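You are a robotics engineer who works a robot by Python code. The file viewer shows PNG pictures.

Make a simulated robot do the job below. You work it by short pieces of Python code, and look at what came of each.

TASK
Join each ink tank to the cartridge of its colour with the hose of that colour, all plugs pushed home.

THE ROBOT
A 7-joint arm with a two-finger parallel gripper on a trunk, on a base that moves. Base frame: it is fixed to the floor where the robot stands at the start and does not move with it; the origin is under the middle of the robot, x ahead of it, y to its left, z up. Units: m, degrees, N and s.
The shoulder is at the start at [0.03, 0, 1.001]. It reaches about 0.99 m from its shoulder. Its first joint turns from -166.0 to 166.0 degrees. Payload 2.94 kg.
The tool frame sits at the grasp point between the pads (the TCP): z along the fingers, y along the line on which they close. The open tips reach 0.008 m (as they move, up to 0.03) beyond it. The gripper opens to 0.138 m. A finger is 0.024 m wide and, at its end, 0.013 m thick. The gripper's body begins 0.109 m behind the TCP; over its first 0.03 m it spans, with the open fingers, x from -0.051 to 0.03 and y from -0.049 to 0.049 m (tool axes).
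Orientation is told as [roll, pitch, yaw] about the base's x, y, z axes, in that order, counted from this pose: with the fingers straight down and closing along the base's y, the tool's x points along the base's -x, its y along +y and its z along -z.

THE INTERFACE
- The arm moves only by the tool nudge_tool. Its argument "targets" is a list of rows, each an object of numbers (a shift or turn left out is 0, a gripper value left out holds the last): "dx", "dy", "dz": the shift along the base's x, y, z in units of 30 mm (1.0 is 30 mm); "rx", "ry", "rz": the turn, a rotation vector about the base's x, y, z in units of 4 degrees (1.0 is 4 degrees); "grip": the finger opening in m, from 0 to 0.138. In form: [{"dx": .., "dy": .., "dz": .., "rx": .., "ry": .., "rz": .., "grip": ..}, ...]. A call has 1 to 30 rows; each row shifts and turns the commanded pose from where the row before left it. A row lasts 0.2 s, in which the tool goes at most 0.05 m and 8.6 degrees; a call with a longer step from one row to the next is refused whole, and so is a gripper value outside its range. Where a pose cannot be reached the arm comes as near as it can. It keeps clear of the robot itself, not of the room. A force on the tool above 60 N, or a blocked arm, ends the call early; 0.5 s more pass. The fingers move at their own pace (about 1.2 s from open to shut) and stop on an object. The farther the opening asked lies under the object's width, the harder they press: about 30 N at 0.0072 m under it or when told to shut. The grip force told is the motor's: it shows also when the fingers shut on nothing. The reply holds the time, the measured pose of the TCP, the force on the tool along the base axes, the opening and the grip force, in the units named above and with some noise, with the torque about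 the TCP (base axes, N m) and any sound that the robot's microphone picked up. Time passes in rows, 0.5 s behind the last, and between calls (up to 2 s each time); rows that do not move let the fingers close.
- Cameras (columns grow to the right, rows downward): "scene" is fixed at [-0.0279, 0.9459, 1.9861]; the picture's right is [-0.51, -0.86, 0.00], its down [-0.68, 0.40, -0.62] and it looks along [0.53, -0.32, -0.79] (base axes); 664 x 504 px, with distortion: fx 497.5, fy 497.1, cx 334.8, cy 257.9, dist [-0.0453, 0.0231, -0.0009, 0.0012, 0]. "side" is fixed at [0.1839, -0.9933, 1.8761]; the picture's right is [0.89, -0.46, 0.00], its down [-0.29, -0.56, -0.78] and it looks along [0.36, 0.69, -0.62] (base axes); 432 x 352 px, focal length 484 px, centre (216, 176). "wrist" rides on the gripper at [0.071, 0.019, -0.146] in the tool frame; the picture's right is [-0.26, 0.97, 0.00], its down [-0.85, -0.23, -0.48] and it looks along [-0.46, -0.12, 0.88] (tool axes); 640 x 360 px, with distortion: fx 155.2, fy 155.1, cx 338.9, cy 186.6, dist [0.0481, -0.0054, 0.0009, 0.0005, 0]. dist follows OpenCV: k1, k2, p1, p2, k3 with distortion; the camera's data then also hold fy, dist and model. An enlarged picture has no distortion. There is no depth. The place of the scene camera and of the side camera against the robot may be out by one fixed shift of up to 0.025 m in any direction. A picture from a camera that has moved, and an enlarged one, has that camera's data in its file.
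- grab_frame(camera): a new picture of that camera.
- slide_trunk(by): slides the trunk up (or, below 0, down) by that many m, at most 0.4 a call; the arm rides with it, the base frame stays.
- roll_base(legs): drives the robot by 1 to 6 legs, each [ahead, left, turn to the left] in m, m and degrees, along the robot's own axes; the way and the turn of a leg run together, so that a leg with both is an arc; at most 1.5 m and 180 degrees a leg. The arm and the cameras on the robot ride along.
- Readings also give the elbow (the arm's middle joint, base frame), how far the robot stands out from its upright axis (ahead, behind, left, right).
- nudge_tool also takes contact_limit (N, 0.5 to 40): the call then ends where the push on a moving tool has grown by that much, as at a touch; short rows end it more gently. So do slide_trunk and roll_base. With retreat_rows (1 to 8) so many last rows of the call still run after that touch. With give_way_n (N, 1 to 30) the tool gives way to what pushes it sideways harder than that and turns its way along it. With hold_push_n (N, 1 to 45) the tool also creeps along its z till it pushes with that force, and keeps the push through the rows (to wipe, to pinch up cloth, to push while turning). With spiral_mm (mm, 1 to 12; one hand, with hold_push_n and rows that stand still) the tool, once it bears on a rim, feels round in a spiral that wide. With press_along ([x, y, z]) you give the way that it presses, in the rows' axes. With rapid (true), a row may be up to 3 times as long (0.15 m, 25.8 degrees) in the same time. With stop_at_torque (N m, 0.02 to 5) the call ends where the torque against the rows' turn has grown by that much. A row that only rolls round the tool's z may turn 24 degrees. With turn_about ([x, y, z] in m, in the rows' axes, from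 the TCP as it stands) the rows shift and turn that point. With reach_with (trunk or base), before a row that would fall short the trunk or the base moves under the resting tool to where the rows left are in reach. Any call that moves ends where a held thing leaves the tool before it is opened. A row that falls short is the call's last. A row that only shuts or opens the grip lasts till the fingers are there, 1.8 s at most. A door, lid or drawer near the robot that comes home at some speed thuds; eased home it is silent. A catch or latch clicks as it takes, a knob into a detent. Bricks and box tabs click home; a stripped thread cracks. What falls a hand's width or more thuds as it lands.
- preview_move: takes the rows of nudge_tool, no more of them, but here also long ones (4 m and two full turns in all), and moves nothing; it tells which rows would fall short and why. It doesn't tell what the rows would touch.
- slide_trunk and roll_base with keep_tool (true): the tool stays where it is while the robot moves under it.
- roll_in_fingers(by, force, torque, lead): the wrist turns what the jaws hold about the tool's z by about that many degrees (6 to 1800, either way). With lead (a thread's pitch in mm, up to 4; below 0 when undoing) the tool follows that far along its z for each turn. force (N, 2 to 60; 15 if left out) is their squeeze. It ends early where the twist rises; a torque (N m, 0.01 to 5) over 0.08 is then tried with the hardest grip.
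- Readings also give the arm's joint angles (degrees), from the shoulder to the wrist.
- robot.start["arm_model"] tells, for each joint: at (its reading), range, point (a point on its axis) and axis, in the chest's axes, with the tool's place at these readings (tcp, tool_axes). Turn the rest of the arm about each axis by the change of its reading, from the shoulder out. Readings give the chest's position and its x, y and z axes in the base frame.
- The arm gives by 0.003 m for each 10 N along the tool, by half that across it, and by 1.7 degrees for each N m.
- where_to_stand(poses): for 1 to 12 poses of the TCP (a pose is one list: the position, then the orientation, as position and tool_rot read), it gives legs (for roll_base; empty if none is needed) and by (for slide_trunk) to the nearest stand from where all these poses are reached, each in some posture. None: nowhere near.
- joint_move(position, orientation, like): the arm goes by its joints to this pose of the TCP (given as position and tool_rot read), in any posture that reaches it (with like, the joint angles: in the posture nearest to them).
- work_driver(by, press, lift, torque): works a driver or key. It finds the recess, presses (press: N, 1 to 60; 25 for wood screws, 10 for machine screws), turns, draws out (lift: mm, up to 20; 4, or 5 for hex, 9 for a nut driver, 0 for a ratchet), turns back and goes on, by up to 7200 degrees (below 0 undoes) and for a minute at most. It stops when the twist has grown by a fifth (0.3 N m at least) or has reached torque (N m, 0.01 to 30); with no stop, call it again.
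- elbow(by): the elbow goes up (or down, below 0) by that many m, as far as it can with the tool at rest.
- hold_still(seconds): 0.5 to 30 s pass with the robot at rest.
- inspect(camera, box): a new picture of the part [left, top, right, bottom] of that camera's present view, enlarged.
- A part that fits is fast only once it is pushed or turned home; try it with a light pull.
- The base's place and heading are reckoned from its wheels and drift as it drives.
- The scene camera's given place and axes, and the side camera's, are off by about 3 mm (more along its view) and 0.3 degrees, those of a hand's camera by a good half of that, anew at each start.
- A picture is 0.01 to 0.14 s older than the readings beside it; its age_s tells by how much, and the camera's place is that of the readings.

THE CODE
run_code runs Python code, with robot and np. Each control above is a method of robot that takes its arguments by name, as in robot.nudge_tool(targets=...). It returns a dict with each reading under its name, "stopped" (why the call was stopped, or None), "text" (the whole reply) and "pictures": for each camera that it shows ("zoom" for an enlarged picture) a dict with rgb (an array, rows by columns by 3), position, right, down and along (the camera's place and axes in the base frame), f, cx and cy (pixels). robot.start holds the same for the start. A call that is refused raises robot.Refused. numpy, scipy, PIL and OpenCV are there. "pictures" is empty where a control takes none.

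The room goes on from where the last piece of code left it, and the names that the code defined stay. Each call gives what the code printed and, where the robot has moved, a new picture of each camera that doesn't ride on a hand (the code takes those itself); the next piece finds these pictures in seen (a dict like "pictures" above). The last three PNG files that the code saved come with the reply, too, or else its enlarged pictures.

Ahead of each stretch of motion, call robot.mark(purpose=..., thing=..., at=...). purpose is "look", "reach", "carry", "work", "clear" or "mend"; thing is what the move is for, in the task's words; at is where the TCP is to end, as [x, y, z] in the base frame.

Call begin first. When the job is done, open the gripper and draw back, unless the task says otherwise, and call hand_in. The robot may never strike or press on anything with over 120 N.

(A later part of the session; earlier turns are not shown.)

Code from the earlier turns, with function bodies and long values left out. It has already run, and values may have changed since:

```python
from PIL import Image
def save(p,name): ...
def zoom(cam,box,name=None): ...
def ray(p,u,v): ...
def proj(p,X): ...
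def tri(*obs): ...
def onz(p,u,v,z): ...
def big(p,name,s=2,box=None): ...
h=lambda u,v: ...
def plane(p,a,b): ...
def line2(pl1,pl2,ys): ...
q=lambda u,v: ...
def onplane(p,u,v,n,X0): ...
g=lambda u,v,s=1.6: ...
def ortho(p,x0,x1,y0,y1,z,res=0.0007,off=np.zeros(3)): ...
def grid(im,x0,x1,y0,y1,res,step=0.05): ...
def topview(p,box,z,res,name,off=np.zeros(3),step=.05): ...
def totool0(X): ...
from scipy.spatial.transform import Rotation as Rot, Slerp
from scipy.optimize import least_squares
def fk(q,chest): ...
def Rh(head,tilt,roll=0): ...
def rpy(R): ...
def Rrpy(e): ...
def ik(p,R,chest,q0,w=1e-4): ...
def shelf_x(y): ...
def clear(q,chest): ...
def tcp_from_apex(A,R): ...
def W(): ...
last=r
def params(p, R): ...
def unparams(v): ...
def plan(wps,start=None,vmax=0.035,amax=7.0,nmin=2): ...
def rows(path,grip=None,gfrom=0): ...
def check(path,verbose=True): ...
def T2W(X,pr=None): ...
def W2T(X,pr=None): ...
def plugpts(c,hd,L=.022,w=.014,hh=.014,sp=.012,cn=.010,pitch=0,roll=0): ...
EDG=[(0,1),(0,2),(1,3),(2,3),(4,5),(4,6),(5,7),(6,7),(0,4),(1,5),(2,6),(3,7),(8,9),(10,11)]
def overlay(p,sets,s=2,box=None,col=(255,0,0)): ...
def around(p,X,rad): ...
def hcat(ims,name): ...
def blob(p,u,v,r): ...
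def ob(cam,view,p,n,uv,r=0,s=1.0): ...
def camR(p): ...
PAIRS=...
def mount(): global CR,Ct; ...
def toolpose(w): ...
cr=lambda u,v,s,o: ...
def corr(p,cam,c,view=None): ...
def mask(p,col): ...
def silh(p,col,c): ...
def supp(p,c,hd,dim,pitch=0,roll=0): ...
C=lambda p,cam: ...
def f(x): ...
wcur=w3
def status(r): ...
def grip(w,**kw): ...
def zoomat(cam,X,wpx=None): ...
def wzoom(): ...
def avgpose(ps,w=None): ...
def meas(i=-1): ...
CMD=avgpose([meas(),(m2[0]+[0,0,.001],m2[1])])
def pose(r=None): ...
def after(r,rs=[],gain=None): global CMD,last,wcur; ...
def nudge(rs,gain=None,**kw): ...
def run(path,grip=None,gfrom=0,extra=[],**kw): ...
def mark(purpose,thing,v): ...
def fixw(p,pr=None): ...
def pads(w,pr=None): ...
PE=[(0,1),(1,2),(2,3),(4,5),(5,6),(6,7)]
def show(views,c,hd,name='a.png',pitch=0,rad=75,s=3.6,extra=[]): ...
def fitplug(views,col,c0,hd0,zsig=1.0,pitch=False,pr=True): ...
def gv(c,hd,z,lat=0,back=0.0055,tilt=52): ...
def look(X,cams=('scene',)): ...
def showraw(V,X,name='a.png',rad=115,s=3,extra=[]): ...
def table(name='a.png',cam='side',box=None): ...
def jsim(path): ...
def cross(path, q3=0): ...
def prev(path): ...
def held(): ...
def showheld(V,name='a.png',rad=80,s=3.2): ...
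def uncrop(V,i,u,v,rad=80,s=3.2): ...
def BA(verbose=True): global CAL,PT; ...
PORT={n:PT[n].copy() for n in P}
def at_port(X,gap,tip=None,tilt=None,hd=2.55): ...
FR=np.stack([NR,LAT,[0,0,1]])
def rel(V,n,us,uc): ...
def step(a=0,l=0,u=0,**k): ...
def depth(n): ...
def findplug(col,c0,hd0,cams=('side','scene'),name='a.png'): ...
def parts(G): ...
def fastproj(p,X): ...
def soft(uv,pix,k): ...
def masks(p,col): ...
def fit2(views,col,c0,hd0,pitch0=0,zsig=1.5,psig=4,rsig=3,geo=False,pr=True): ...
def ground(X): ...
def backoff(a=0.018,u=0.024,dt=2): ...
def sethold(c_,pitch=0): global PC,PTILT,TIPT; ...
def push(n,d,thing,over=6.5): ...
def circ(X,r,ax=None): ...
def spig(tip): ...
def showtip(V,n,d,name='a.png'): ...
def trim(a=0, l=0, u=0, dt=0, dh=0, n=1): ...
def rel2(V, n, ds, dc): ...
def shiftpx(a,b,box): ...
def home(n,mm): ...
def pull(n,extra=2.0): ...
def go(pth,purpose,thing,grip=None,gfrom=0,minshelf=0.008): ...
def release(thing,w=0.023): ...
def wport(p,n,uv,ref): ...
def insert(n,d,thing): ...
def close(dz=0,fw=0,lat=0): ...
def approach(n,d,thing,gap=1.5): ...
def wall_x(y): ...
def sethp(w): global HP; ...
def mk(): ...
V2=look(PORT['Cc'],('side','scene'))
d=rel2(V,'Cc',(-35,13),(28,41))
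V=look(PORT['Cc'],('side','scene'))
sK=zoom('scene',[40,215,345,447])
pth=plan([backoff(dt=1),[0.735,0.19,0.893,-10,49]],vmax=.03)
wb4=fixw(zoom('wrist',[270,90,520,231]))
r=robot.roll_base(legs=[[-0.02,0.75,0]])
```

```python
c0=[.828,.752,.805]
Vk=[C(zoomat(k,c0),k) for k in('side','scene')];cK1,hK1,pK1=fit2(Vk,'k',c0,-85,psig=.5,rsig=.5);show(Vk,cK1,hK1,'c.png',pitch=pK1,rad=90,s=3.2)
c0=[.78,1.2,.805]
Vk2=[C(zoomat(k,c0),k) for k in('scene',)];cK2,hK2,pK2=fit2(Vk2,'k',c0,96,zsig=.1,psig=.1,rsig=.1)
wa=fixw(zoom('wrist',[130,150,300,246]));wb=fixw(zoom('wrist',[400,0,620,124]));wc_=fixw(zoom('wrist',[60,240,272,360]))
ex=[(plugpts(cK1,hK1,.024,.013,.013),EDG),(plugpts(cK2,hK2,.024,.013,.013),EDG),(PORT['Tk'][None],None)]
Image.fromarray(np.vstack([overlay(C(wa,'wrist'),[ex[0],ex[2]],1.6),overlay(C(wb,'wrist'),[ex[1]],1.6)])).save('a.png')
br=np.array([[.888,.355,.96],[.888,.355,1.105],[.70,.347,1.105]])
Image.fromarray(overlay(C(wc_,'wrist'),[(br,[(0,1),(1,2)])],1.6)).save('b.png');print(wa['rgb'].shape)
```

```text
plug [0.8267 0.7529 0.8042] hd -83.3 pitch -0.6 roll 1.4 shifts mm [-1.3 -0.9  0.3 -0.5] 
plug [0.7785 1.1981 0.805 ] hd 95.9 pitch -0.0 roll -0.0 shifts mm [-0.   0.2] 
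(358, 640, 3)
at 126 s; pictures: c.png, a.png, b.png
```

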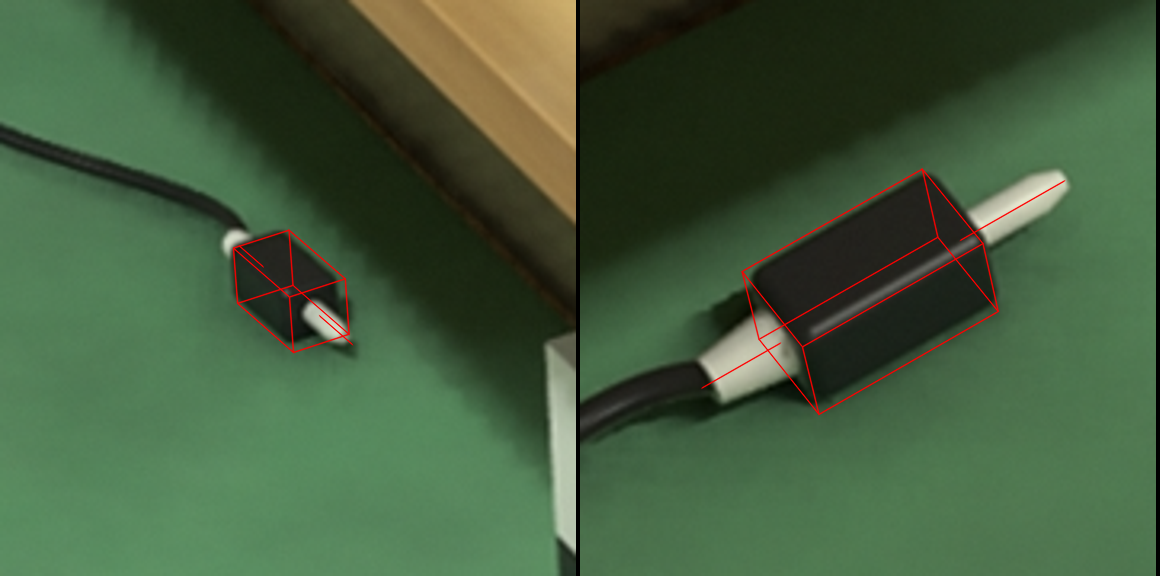

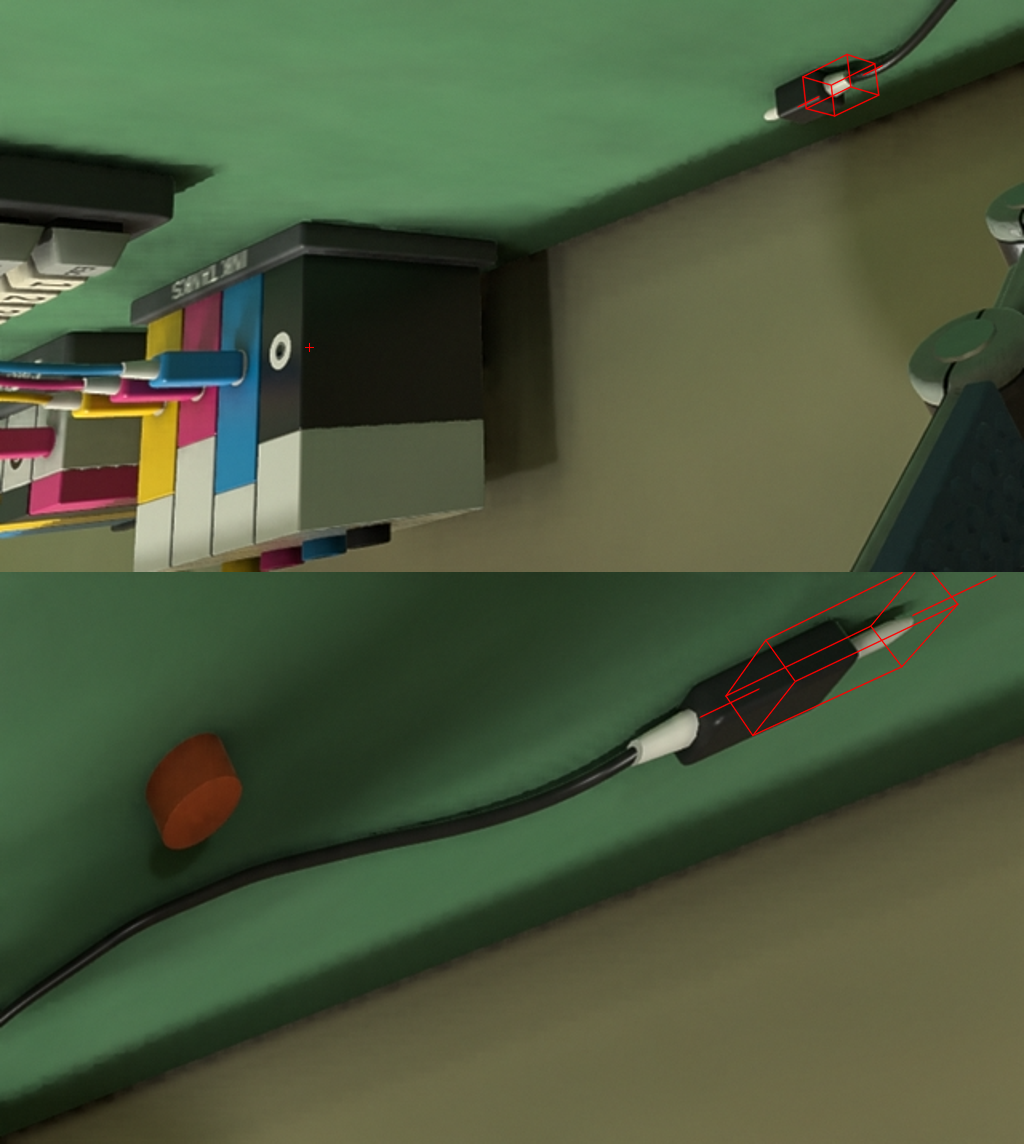

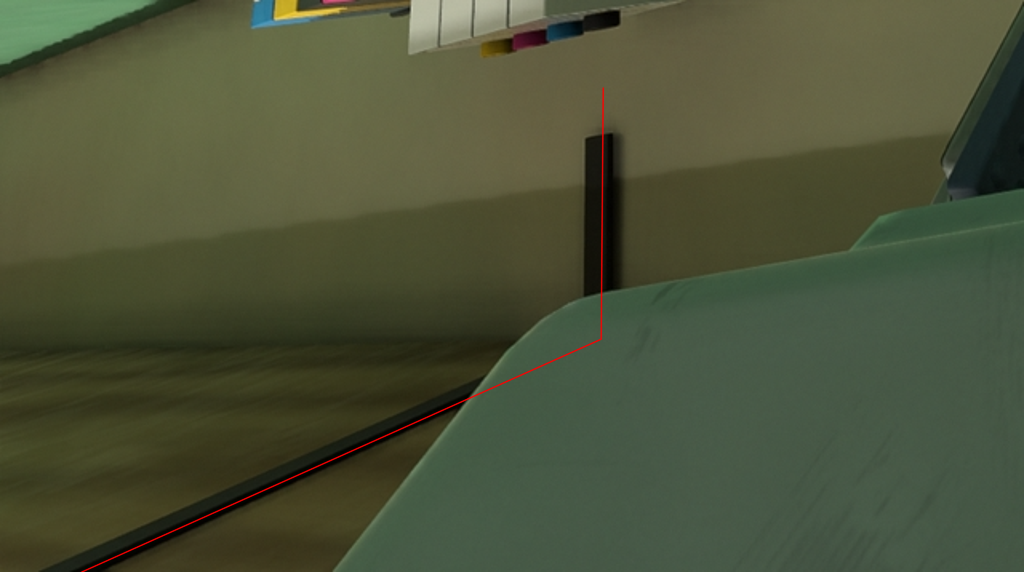

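```python
M1_=plugpts(cK1+[-.0003,0,.0005],hK1,.024,sp=.0127,cn=.0085);M2_=plugpts(cK2,hK2,.024,sp=.0127,cn=.0085)
ob_=[(wa,PORT['Tk'],g(280,351)),(wa,M1_[9],g(765,117)),(wa,M1_[10],g(832,85)),(wb,M2_[9],g(911,49)),(wb,M2_[11],g(636,179))]
def f(x):
    Q=Rot.from_euler('z',x[2],degrees=True).as_matrix();pr=(CMD[0]+np.r_[x[:2],x[3]]*1e-3,Q@Rot.from_rotvec(np.radians([x[4],x[5],0])).as_matrix()@CMD[1])
    return np.r_[np.concatenate([(proj(C(fixw(p,pr),'wrist'),X)-uv)/(1 if p is wa else 3) for p,X,uv in ob_]),x[3]/1,x[4:]/.15]
s=least_squares(f,np.zeros(6));print(s.x,s.fun.round(1),np.sqrt(np.diag(np.linalg.inv(s.jac.T@s.jac))))
Q_=Rot.from_euler('z',s.x[2],degrees=True).as_matrix();pw=CMD[0]+np.r_[s.x[:2],0]*1e-3;T_=pw-Q_@CMD[0]
pr=(pw,Q_@CMD[1]);X=T2W([0,0,.02],pr)[0]
hcat([overlay(p,[(pads(.027,pr),PE)],3,around(p,X,110)) for p in[C(zoomat('side',X),'side'),C(zoomat('scene',X),'scene')]],'a.png')
```

```text
[ 0.2473 12.7342  0.4006 -0.0797 -0.1365  0.014 ] [-0.1  0.7  0.6 -0.4 -0.4 -0.2 -0.2 -0.1 -0.  -0.2 -0.1 -0.9  0.1] [0.4744 0.8164 0.1036 0.4604 0.0848 0.1429]
at 126 s; pictures: a.png
```

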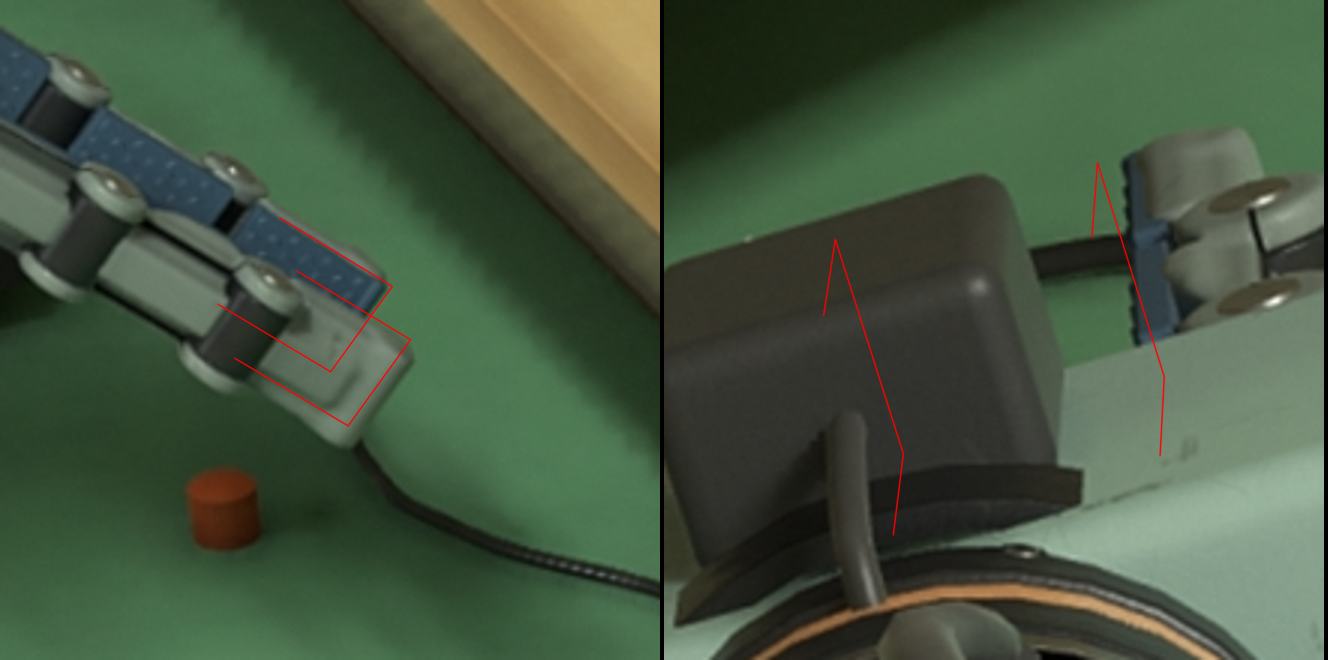

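```python
sP=C(zoomat('scene',X),'scene');b_=[int(x) for x in around(sP,X,110)];uvP=np.array(cr(457,157,3,b_[:2]))
def f2(x):
    Q=Rot.from_euler('z',x[2],degrees=True).as_matrix();pr=(CMD[0]+np.r_[x[:2],x[3]]*1e-3,Q@CMD[1])
    return np.r_[f(x),(proj(sP,T2W([-.0122,-.0137,.0297],pr))-uvP)/3]
s=least_squares(f2,np.zeros(6));print(s.x,s.fun.round(1))
Q_=Rot.from_euler('z',s.x[2],degrees=True).as_matrix();T_=CMD[0]+np.r_[s.x[:2],0]*1e-3-Q_@CMD[0]
def toW(pr): return Q_@pr[0]+T_,Q_@pr[1]
CMD=toW(CMD)
def meas(i=-1): return toW(avgpose([PAIRS[i][0],toolpose(PAIRS[i][1])]))
def torobot(rs):
    out=[]
    for o in rs:
        o=dict(o)
        for ks in(('dx','dy','dz'),('rx','ry','rz')):
            if any(k in o for k in ks):o.update(zip(ks,(Q_.T@np.array([o.get(k,0) for k in ks])).tolist()))
        out.append(o)
    return out
def fixr(r):
    r=dict(r);r['chest position']=Q_@np.array(r['chest position'])+T_;q=np.array(r['joint angles'],float)
    q[0]-=r['robot x, y, heading'][2]+np.degrees(np.arctan2(Q_[1,0],Q_[0,0]));r['joint angles']=q;return r
def nudge(rs,gain=None,**kw):
    r=fixr(robot.nudge_tool(targets=torobot(rs),**kw));after(r,rs,gain);return r
def prev(path): return robot.preview_move(targets=torobot(rows(path)[:30]))['text'][:140]
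def mark(purpose,thing,v): robot.mark(purpose=purpose,thing=thing,at=(Q_.T@(unparams(v)[0]-T_)).round(4).tolist())
last=fixr(last)
print('wall',[onz(C(sK,'scene'),*g(*u,1.7),.7985).round(4) for u in[(0,553),(500,323),(980,80)]],wall_x(np.array([.55,.9,1.28])))
sethp(.027)
hG=-75.5
G=gv(cK1,hG,0.7998,-.002,.0058,52);PRE=gv(cK1,hG,0.821,-.003,.016,55)
pth=plan([[0.775,0.84,0.85,-45,55],PRE],vmax=.035);check(pth,True);print(cross(pth),prev(pth));check(plan([[0.775,0.84,0.85,-45,55],PRE,G]),False)
```

```text
[-0.0425 11.7538  0.5097 -0.0833 -0.08   -0.0261] [-0.5  1.   1.2 -0.6  0.3 -0.4 -0.2  0.1  0.3 -0.1 -0.1 -0.5 -0.2 -1.4  0.1]
wall [array([0.8552, 1.328 , 0.7985]), array([0.8581, 0.9564, 0.7985]), array([0.8832, 0.5166, 0.7985])] [0.8809 0.8656 0.8491]
0 [  0.723   0.938   0.893 -10.833  49.239  -0.007] [-85.   3. -51. 105. -46.  44.  71.] ik 0.000 shelf 0.087 wall 0.123 ground 0.114
1 [  0.728   0.93    0.889 -13.521  49.934  -0.006] [-84.   5. -52. 105. -47.  44.  74.] ik 0.000 shelf 0.083 wall 0.118 ground 0.110
2 [  0.736   0.913   0.882 -18.908  51.28   -0.004] [-84.   8. -53. 105. -48.  45.  79.] ik 0.000 shelf 0.074 wall 0.109 ground 0.103
3 [  0.746   0.893   0.873 -25.682  52.796  -0.003] [-82.  13. -55. 104. -46.  46.  83.] ik 0.000 shelf 0.059 wall 0.098 ground 0.095
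4 [  0.756   0.874   0.864 -32.515  54.011  -0.001] [-79.  19. -55. 101. -44.  47.  86.] ik 0.000 shelf 0.042 wall 0.087 ground 0.086
5 [  0.767   0.855   0.856 -39.411  54.788  -0.   ] [-75.  24. -54.  97. -40.  50.  88.] ik 0.000 shelf 0.024 wall 0.076 ground 0.078
6 [  0.777   0.837   0.849 -46.347  55.      0.   ] [-70.  29. -53.  92. -35.  53.  89.] ik 0.000 shelf 0.009 wall 0.065 ground 0.071
7 [  0.787   0.819   0.841 -53.288  55.      0.   ] [-64.  34. -52.  86. -31.  58.  89.] ik 0.000 shelf 0.010 wall 0.054 ground 0.063
8 [  0.797   0.802   0.834 -60.229  55.      0.   ] [-59.  39. -51.  79. -27.  63.  89.] ik 0.000 shelf 0.016 wall 0.044 ground 0.057
9 [  0.808   0.786   0.828 -67.171  55.      0.   ] [-53.  45. -50.  71. -23.  69.  90.] ik 0.000 shelf 0.023 wall 0.035 ground 0.050
10 [  0.816   0.774   0.823 -72.724  55.      0.   ] [-48.  49. -49.  63. -21.  75.  90.] ik 0.000 shelf 0.028 wall 0.027 ground 0.045
11 [  0.82    0.768   0.821 -75.5    55.      0.   ] [-46.  51. -49.  59. -19.  78.  90.] ik 0.000 shelf 0.030 wall 0.019 ground 0.043
rows 11 ikerr 0.000 shelf 0.009 wall 0.019 ground 0.043 q end [-46.  51. -49.  59. -19.  78.  90.]
[] every row is in reach
rows 12 ikerr 0.000 shelf 0.007 wall 0.014 ground 0.021 q end [-44.  51. -47.  61. -17.  76.  90.]
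at 126 s; pictures: scene, side, 423_zoom.png
```

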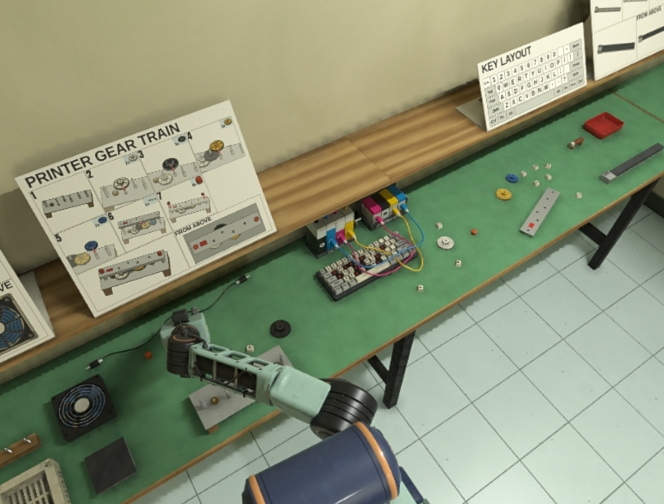

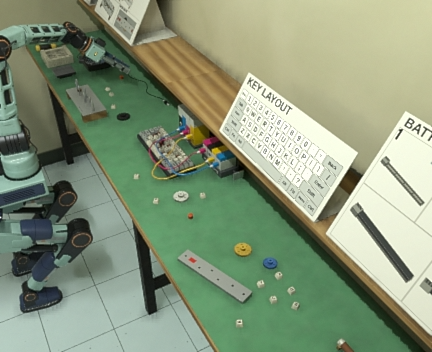

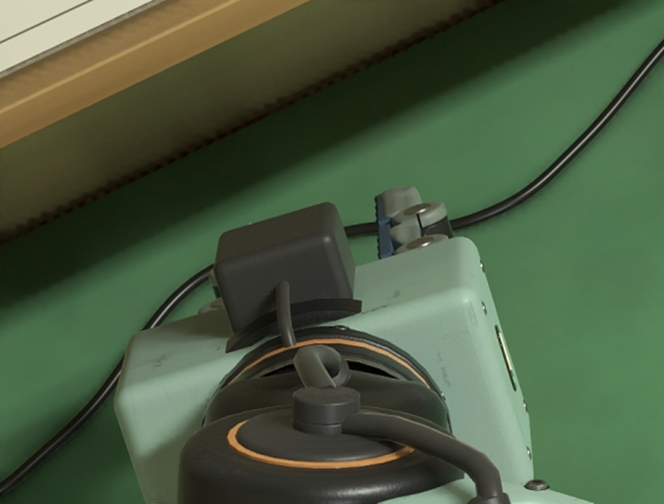

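```python
G=gv(cK1,hG,0.8003,-.001,.0058,52)
pth=plan([[0.772,0.845,0.838,-44,56],PRE,G],vmax=.035)
go(pth,'reach','black hose, near plug')
V=look(cK1,('side','scene'));showraw(V,cK1,rad=90,s=2.8,extra=[(plugpts(cK1,hK1,.024,.013,.013),EDG),(pads(.027),PE)])
```

```text
rows 12 ikerr 0.000 shelf 0.021 wall 0.013 ground 0.022 q end [-43.  51. -47.  60. -18.  76.  90.]
every row is in reach
t 128.6 stopped None | apex [  0.8245   0.7579   0.8008 -75.5033  52.0139  -0.062 ] | F [-0.6, -0.4, -1.0] T [-0.02, 0.01, 0.02] w 0.0271 gf 0.1
   q [-43.3097  51.     -46.6     59.7    -18.      76.7     89.8   ] chest [0.1569 0.7548 0.8123] shelf clr 0.037
   meas-cmd mm [ 1.5 -1.5  2.6] deg [-0.02  0.07 -0.31]
at 129 s; pictures: scene, side, a.png
```

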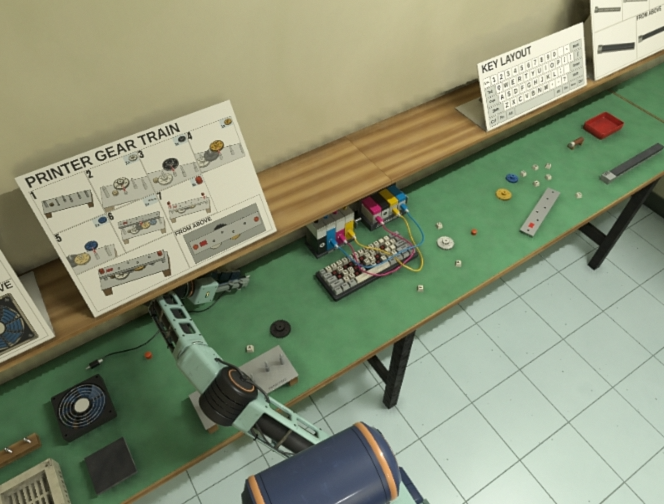

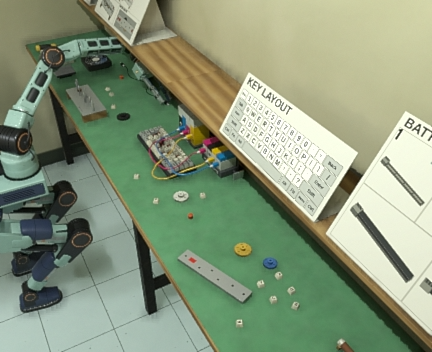

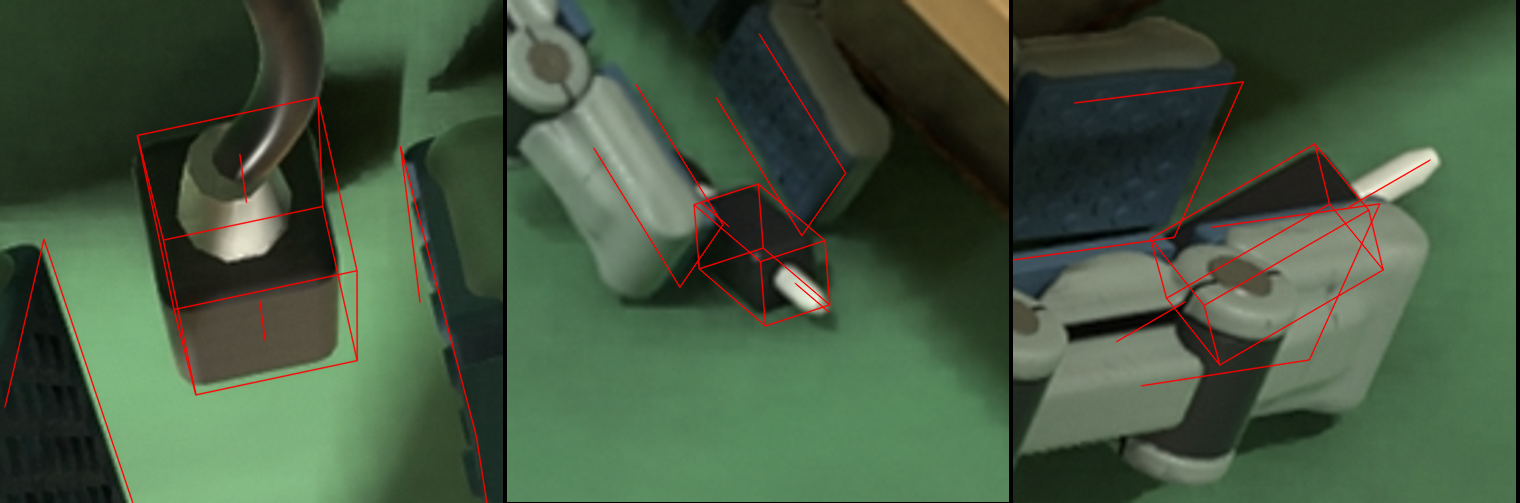

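```python
close(-0.0018)
v=params(*CMD);dd=np.array([np.cos(np.radians(v[3])),np.sin(np.radians(v[3])),0])
cH=np.r_[(v[:3]+dd*.0058)[:2],.8045];sethold(cH);sethp(.013)
V=look(cH,('side','scene'));show(V,cH,v[3],rad=70,s=3.5)
XP=PORT['Ck']+[0.0,-0.0005,0]
def mk(t1=62,t2=56): return plan([[0.82,0.75,0.826,-75,58],[0.772,0.67,0.862,-72,63],[0.742,0.56,0.895,-58,t1],[0.747,0.44,0.91,-45,t2],[0.752,0.33,0.905,-26,53],[0.752,0.277,0.878,-3,52],at_port(XP+[0,0,.006],0.012),at_port(XP,0.006)],vmax=.03,amax=6.5)
pth=mk();check(pth,True);print(cross(pth),cross(pth,-45),prev(pth))
```

```text
t 129.8 stopped None | apex [  0.8246   0.7578   0.7993 -75.5053  51.9993  -0.0889] | F [-0.1, 0.4, -1.0] T [0.01, 0.01, -0.01] w 0.0133 gf 29.9
   q [-43.4097  51.1    -46.6     60.     -18.      76.4     90.    ] chest [0.1569 0.7547 0.8123] shelf clr 0.040
   meas-cmd mm [ 0.2 -0.8  1.2] deg [-0.01 -0.07 -0.13]
PC [0.0043 0.     0.0308] PTILT 51.99927498975966 TIP [-0.0109  0.      0.0503]
0 [  0.825   0.758   0.799 -75.505  51.999  -0.089] [-43.  51. -47.  60. -18.  76.  90.] ik 0.000 shelf 0.041 wall 0.012 ground 0.021
1 [  0.823   0.756   0.81  -75.343  54.594  -0.047] [-45.  51. -48.  61. -20.  76.  91.] ik 0.000 shelf 0.039 wall 0.015 ground 0.032
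2 [  0.817   0.745   0.831 -74.783  58.891   0.   ] [-47.  50. -50.  64. -23.  75.  92.] ik 0.000 shelf 0.034 wall 0.026 ground 0.051
3 [  0.802   0.723   0.845 -74.023  61.226   0.   ] [-51.  47. -53.  72. -27.  70.  93.] ik 0.000 shelf 0.031 wall 0.045 ground 0.063
4 [  0.786   0.698   0.853 -73.223  62.479   0.   ] [-54.  43. -56.  79. -30.  66.  94.] ik 0.000 shelf 0.028 wall 0.064 ground 0.068
5 [  0.773   0.672   0.861 -72.131  62.995   0.   ] [-56.  40. -58.  86. -33.  62.  95.] ik 0.000 shelf 0.022 wall 0.081 ground 0.075
6 [  0.763   0.646   0.871 -69.957  62.938   0.   ] [-58.  35. -61.  91. -37.  57.  94.] ik 0.000 shelf 0.012 wall 0.093 ground 0.084
7 [  0.753   0.62    0.879 -66.538  62.75    0.   ] [-60.  30. -64.  97. -41.  52.  94.] ik 0.000 shelf 0.002 wall 0.104 ground 0.094
8 [  0.746   0.594   0.887 -62.564  62.461   0.   ] [-62.  25. -67. 102. -47.  46.  93.] ik 0.000 shelf 0.002 wall 0.112 ground 0.103
9 [  0.742   0.566   0.894 -58.685  62.084   0.   ] [-63.  20. -70. 106. -52.  40.  92.] ik 0.000 shelf 0.013 wall 0.117 ground 0.072
10 [  0.742   0.537   0.899 -55.475  61.312   0.   ] [-61.  16. -72. 107. -54.  36.  88.] ik 0.000 shelf 0.023 wall 0.119 ground 0.072
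11 [  0.743   0.509   0.904 -52.614  59.808   0.   ] [-56.  13. -70. 107. -53.  32.  81.] ik 0.000 shelf 0.034 wall 0.119 ground 0.078
12 [  0.745   0.48    0.908 -49.73   58.046   0.   ] [-47.  11. -66. 105. -47.  28.  70.] ik 0.000 shelf 0.044 wall 0.118 ground 0.083
13 [  0.746   0.452   0.91  -46.487  56.474   0.   ] [-35.  10. -59. 103. -37.  24.  55.] ik 0.000 shelf 0.048 wall 0.118 ground 0.086
14 [  0.748   0.423   0.91  -42.662  55.429   0.   ] [-20.  10. -49. 101. -22.  20.  35.] ik 0.000 shelf 0.057 wall 0.118 ground 0.087
15 [  0.749   0.394   0.909 -38.475  54.579   0.   ] [ -2.  10. -36.  99.  -2.  19.  10.] ik 0.000 shelf 0.050 wall 0.118 ground 0.087
16 [  0.751   0.365   0.908 -33.747  53.825   0.   ] [ 15.  12. -24.  95.  18.  21. -15.] ik 0.000 shelf 0.052 wall 0.118 ground 0.086
17 [  0.752   0.337   0.906 -27.932  53.157   0.   ] [ 28.  15. -15.  90.  34.  27. -37.] ik 0.000 shelf 0.062 wall 0.119 ground 0.084
18 [  0.752   0.316   0.903 -21.451  52.692   0.   ] [ 38.  19. -10.  85.  43.  34. -52.] ik 0.000 shelf 0.075 wall 0.122 ground 0.081
19 [  0.752   0.299   0.897 -14.963  52.332   0.   ] [ 44.  23.  -7.  79.  48.  41. -61.] ik 0.000 shelf 0.086 wall 0.124 ground 0.076
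20 [ 0.752  0.286  0.888 -8.47  52.083  0.   ] [ 49.  28.  -5.  72.  51.  49. -68.] ik 0.000 shelf 0.093 wall 0.126 ground 0.067
21 [ 0.752  0.276  0.875 -1.975 52.     0.   ] [ 53.  34.  -3.  66.  52.  56. -74.] ik 0.000 shelf 0.098 wall 0.128 ground 0.054
22 [ 0.754  0.271  0.853  2.388 51.999  0.   ] [ 55.  38.  -2.  63.  53.  59. -78.] ik 0.000 shelf 0.099 wall 0.128 ground 0.032
23 [ 0.76   0.271  0.844  2.55  51.999  0.   ] [ 54.  39.  -2.  62.  53.  58. -79.] ik 0.000 shelf 0.095 wall 0.122 ground 0.023
rows 23 ikerr 0.000 shelf 0.002 wall 0.012 ground 0.021 q end [ 54.  39.  -2.  62.  53.  58. -79.]
[(15, -20.0)] [(14, -18.8)] every row is in reach
at 130 s; pictures: scene, side, a.png
```

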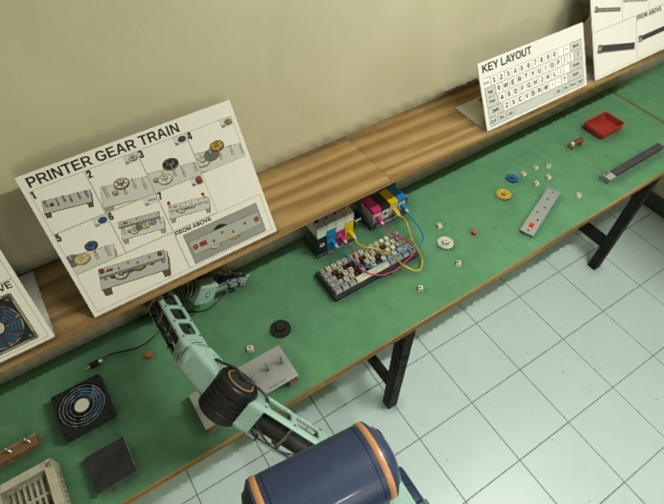

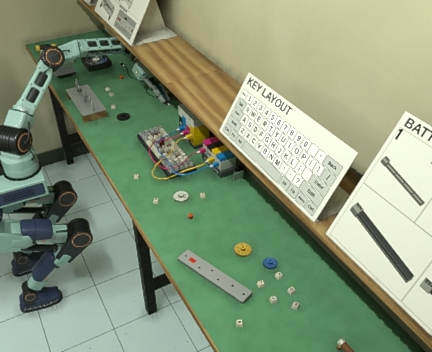

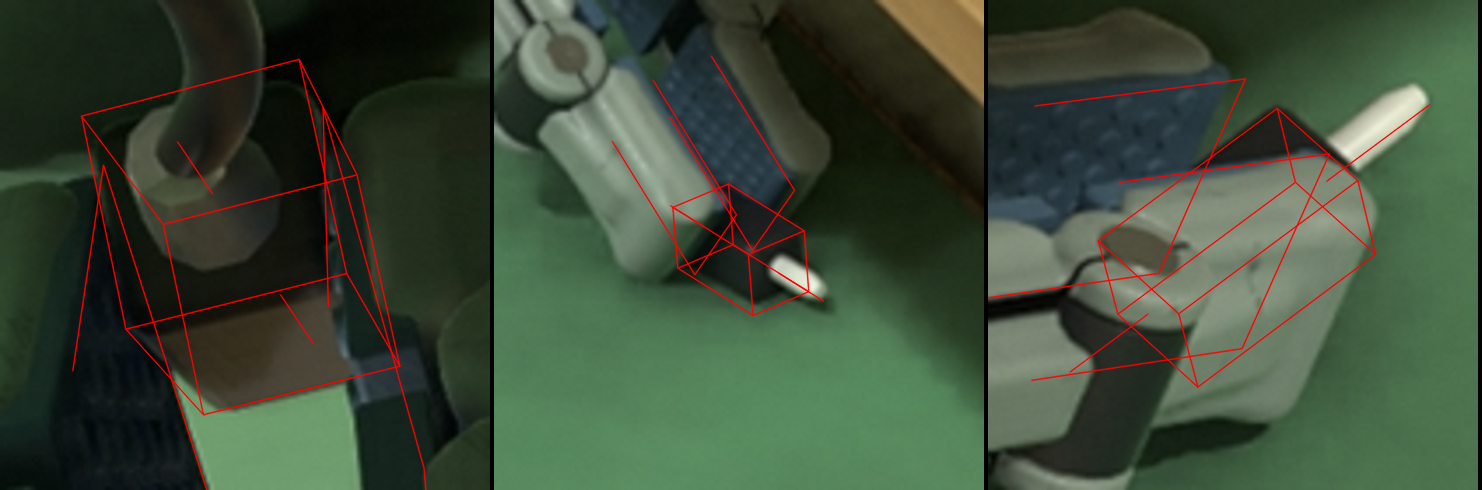

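```python
sethold(cH+[0,0,.0005])
pth=plan([[0.82,0.75,0.826,-75,58],[0.772,0.67,0.858,-72,66],[0.742,0.56,0.89,-57,66],[0.747,0.44,0.908,-44,57],[0.752,0.33,0.905,-26,53],[0.752,0.277,0.878,-3,52],at_port(XP+[0,0,.006],0.012),at_port(XP,0.006)],vmax=.03,amax=6.5)
print(cross(pth))
go(pth,'carry','black hose, plug to the black cartridge',minshelf=.012)
V=look(PORT['Ck'],('side','scene'));showtip(V,'Ck',[-6,0,0]);big(V[0],'b.png',1.6);table('c.png','scene',[190,180,450,377]);
```

```text
PC [0.0039 0.     0.0305] PTILT 51.99927498975966 TIP [-0.0113  0.      0.05  ]
[(15, -19.3)]
rows 23 ikerr 0.000 shelf 0.021 wall 0.012 ground 0.021 q end [ 55.  39.  -1.  62.  52.  58. -79.]
every row is in reach
t 134.9 stopped None | apex [ 0.7609  0.2712  0.8429  2.5323 51.9606  0.0226] | F [-0.5, 0.2, 0.0] T [0.0, 0.01, 0.01] w 0.0133 gf 29.7
   q [ 50.8903  38.6     -7.3     62.7     56.7     59.7    -79.8   ] chest [0.1569 0.7548 0.8119] shelf clr 0.093
   meas-cmd mm [ 2.1  0.8 -1.2] deg [-0.09 -0.19  0.11]
at 135 s; pictures: scene, side, a.png, b.png, c.png
```

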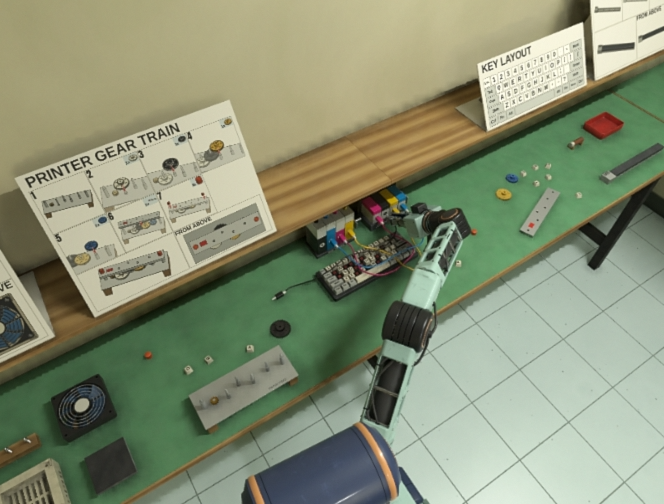

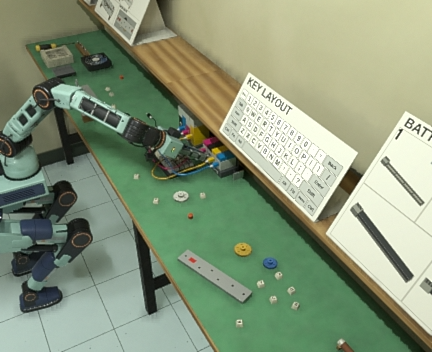

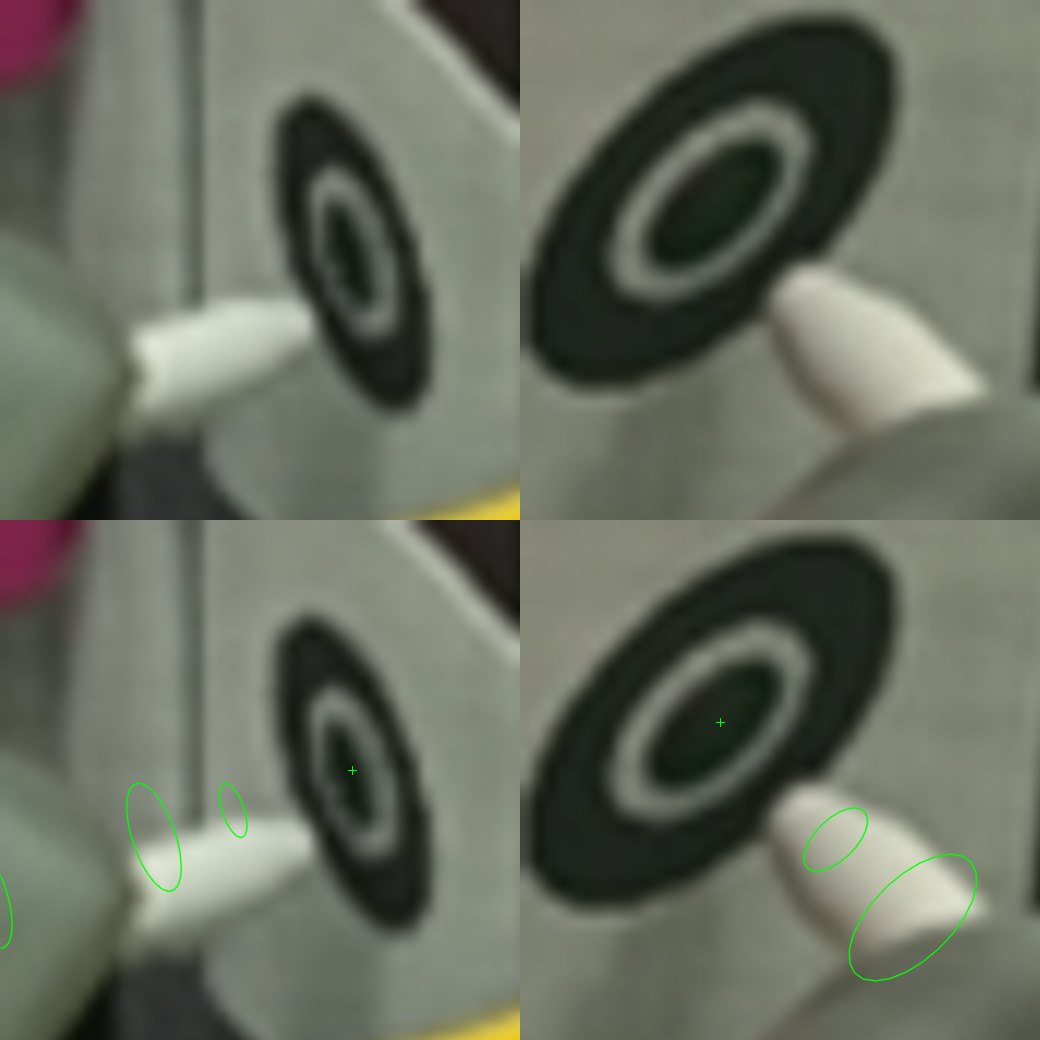

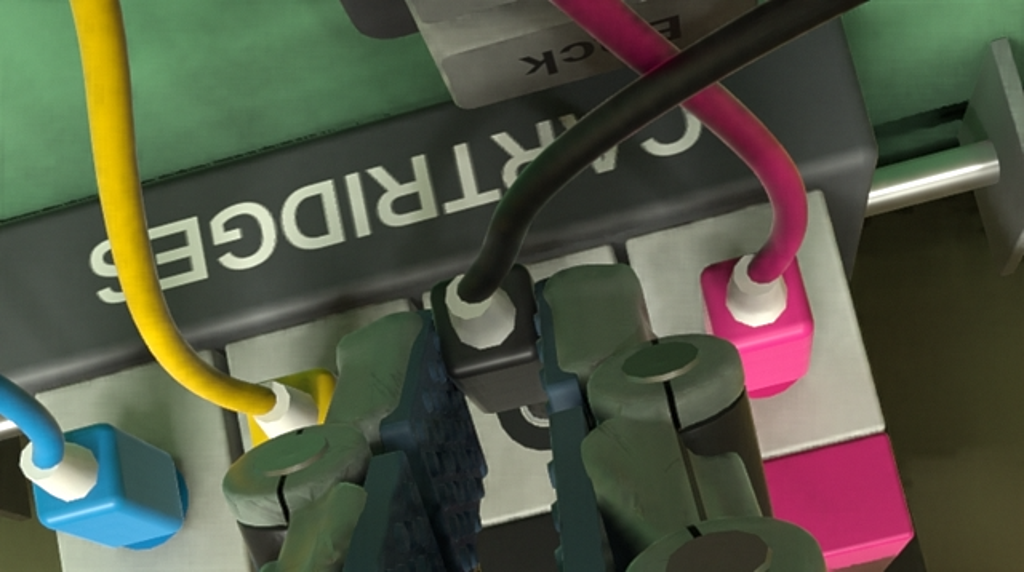

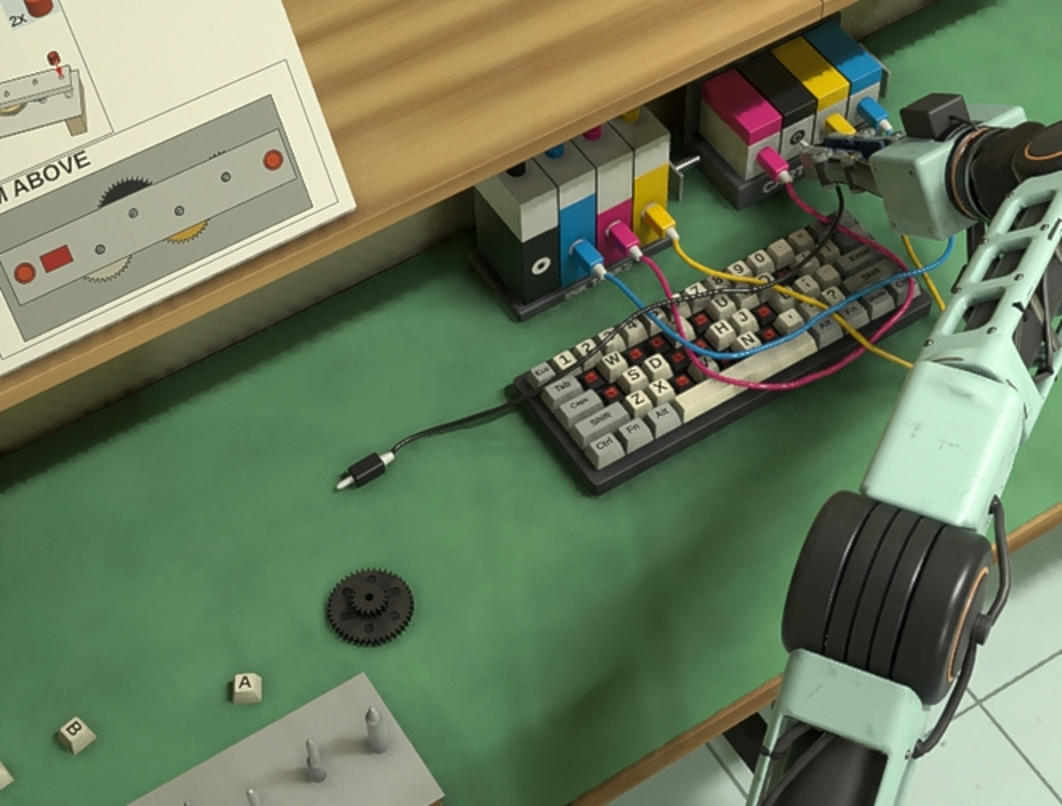

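```python
d=rel2(V,'Ck',(-49,74),(83,97))
V=approach('Ck',d*[1,.9,.9],'black hose, plug into the black cartridge',gap=1.2)
```

```text
tip rel port mm [-3.15 -1.09 -2.24] miss 0.04
t 135.6 stopped None | apex [ 0.7629  0.2724  0.8448  2.4941 51.9148  0.0474] | F [0.0, 0.6, 0.4] T [0.02, 0.02, -0.04] w 0.0133 gf 30.4
   q [ 50.6903  38.5     -7.4     62.6     56.5     59.8    -79.3   ] chest [0.1569 0.7547 0.8119] shelf clr 0.091
   meas-cmd mm [ 0.5  0.4 -0.7] deg [-0.19 -0.23  0.12]
at 136 s; pictures: scene, side, a.png
```

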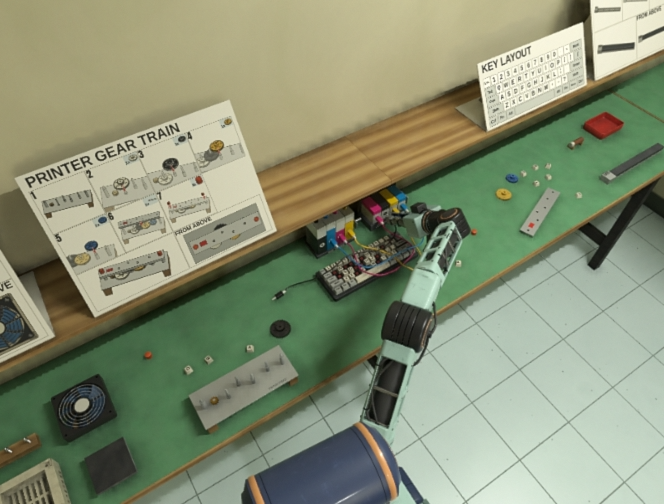

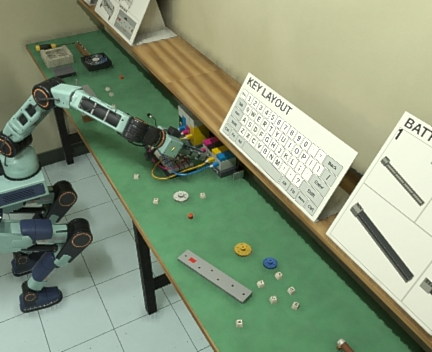

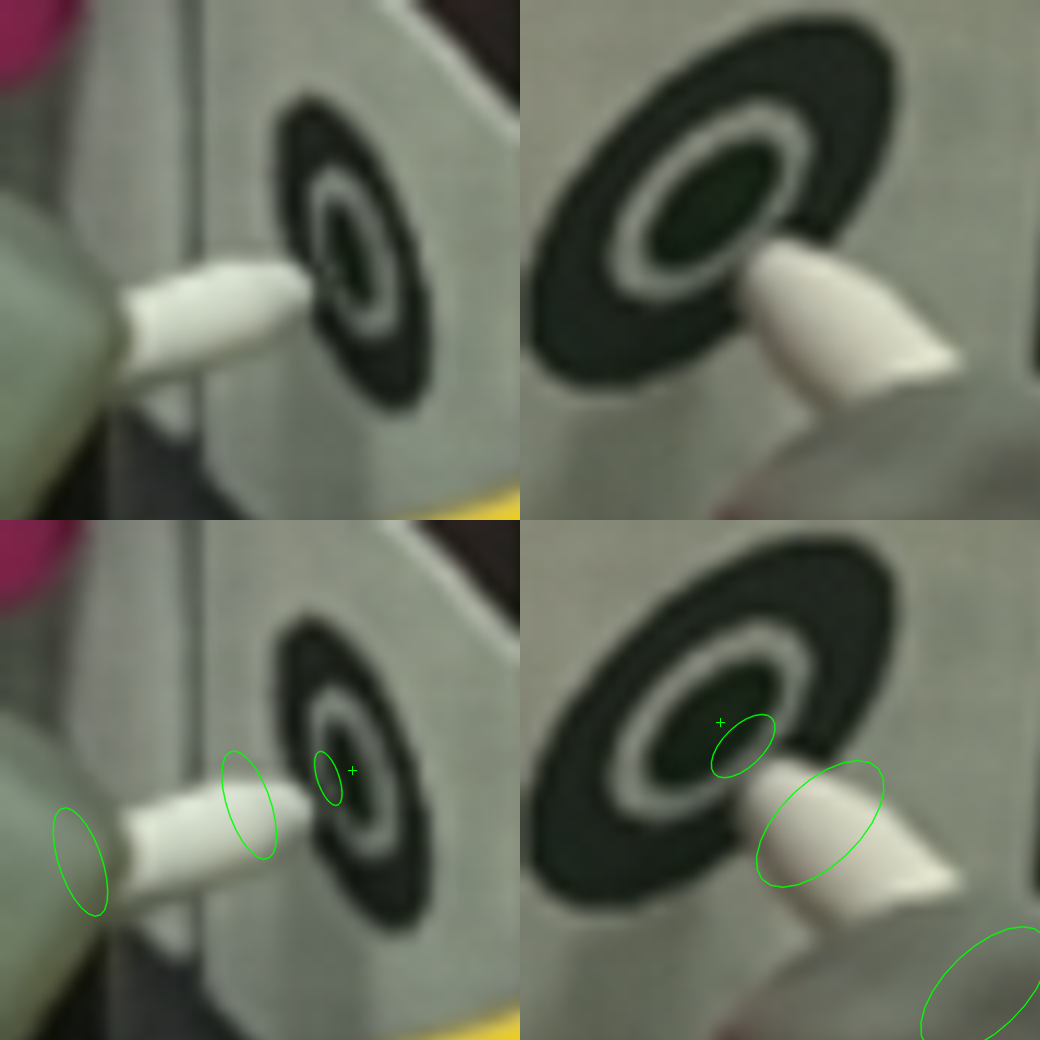

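```python
d=rel2(V,'Ck',(-53,37),(54,71))
V=approach('Ck',d*[1,.9,.9],'black hose, plug into the black cartridge',gap=0.2)
```

```text
tip rel port mm [-2.76 -0.14 -0.91] miss 0.02
t 136.3 stopped None | apex [ 0.7653  0.2724  0.8455  2.4617 51.8655  0.058 ] | F [0.6, 0.4, -0.4] T [0.0, 0.04, -0.01] w 0.0133 gf 29.8
   q [ 50.5903  38.9     -7.5     61.8     56.3     60.     -78.9   ] chest [0.157  0.7547 0.8119] shelf clr 0.089
   meas-cmd mm [-0.7 -1.2 -0.8] deg [-0.16 -0.25  0.05]
at 136 s; pictures: scene, side, a.png
```

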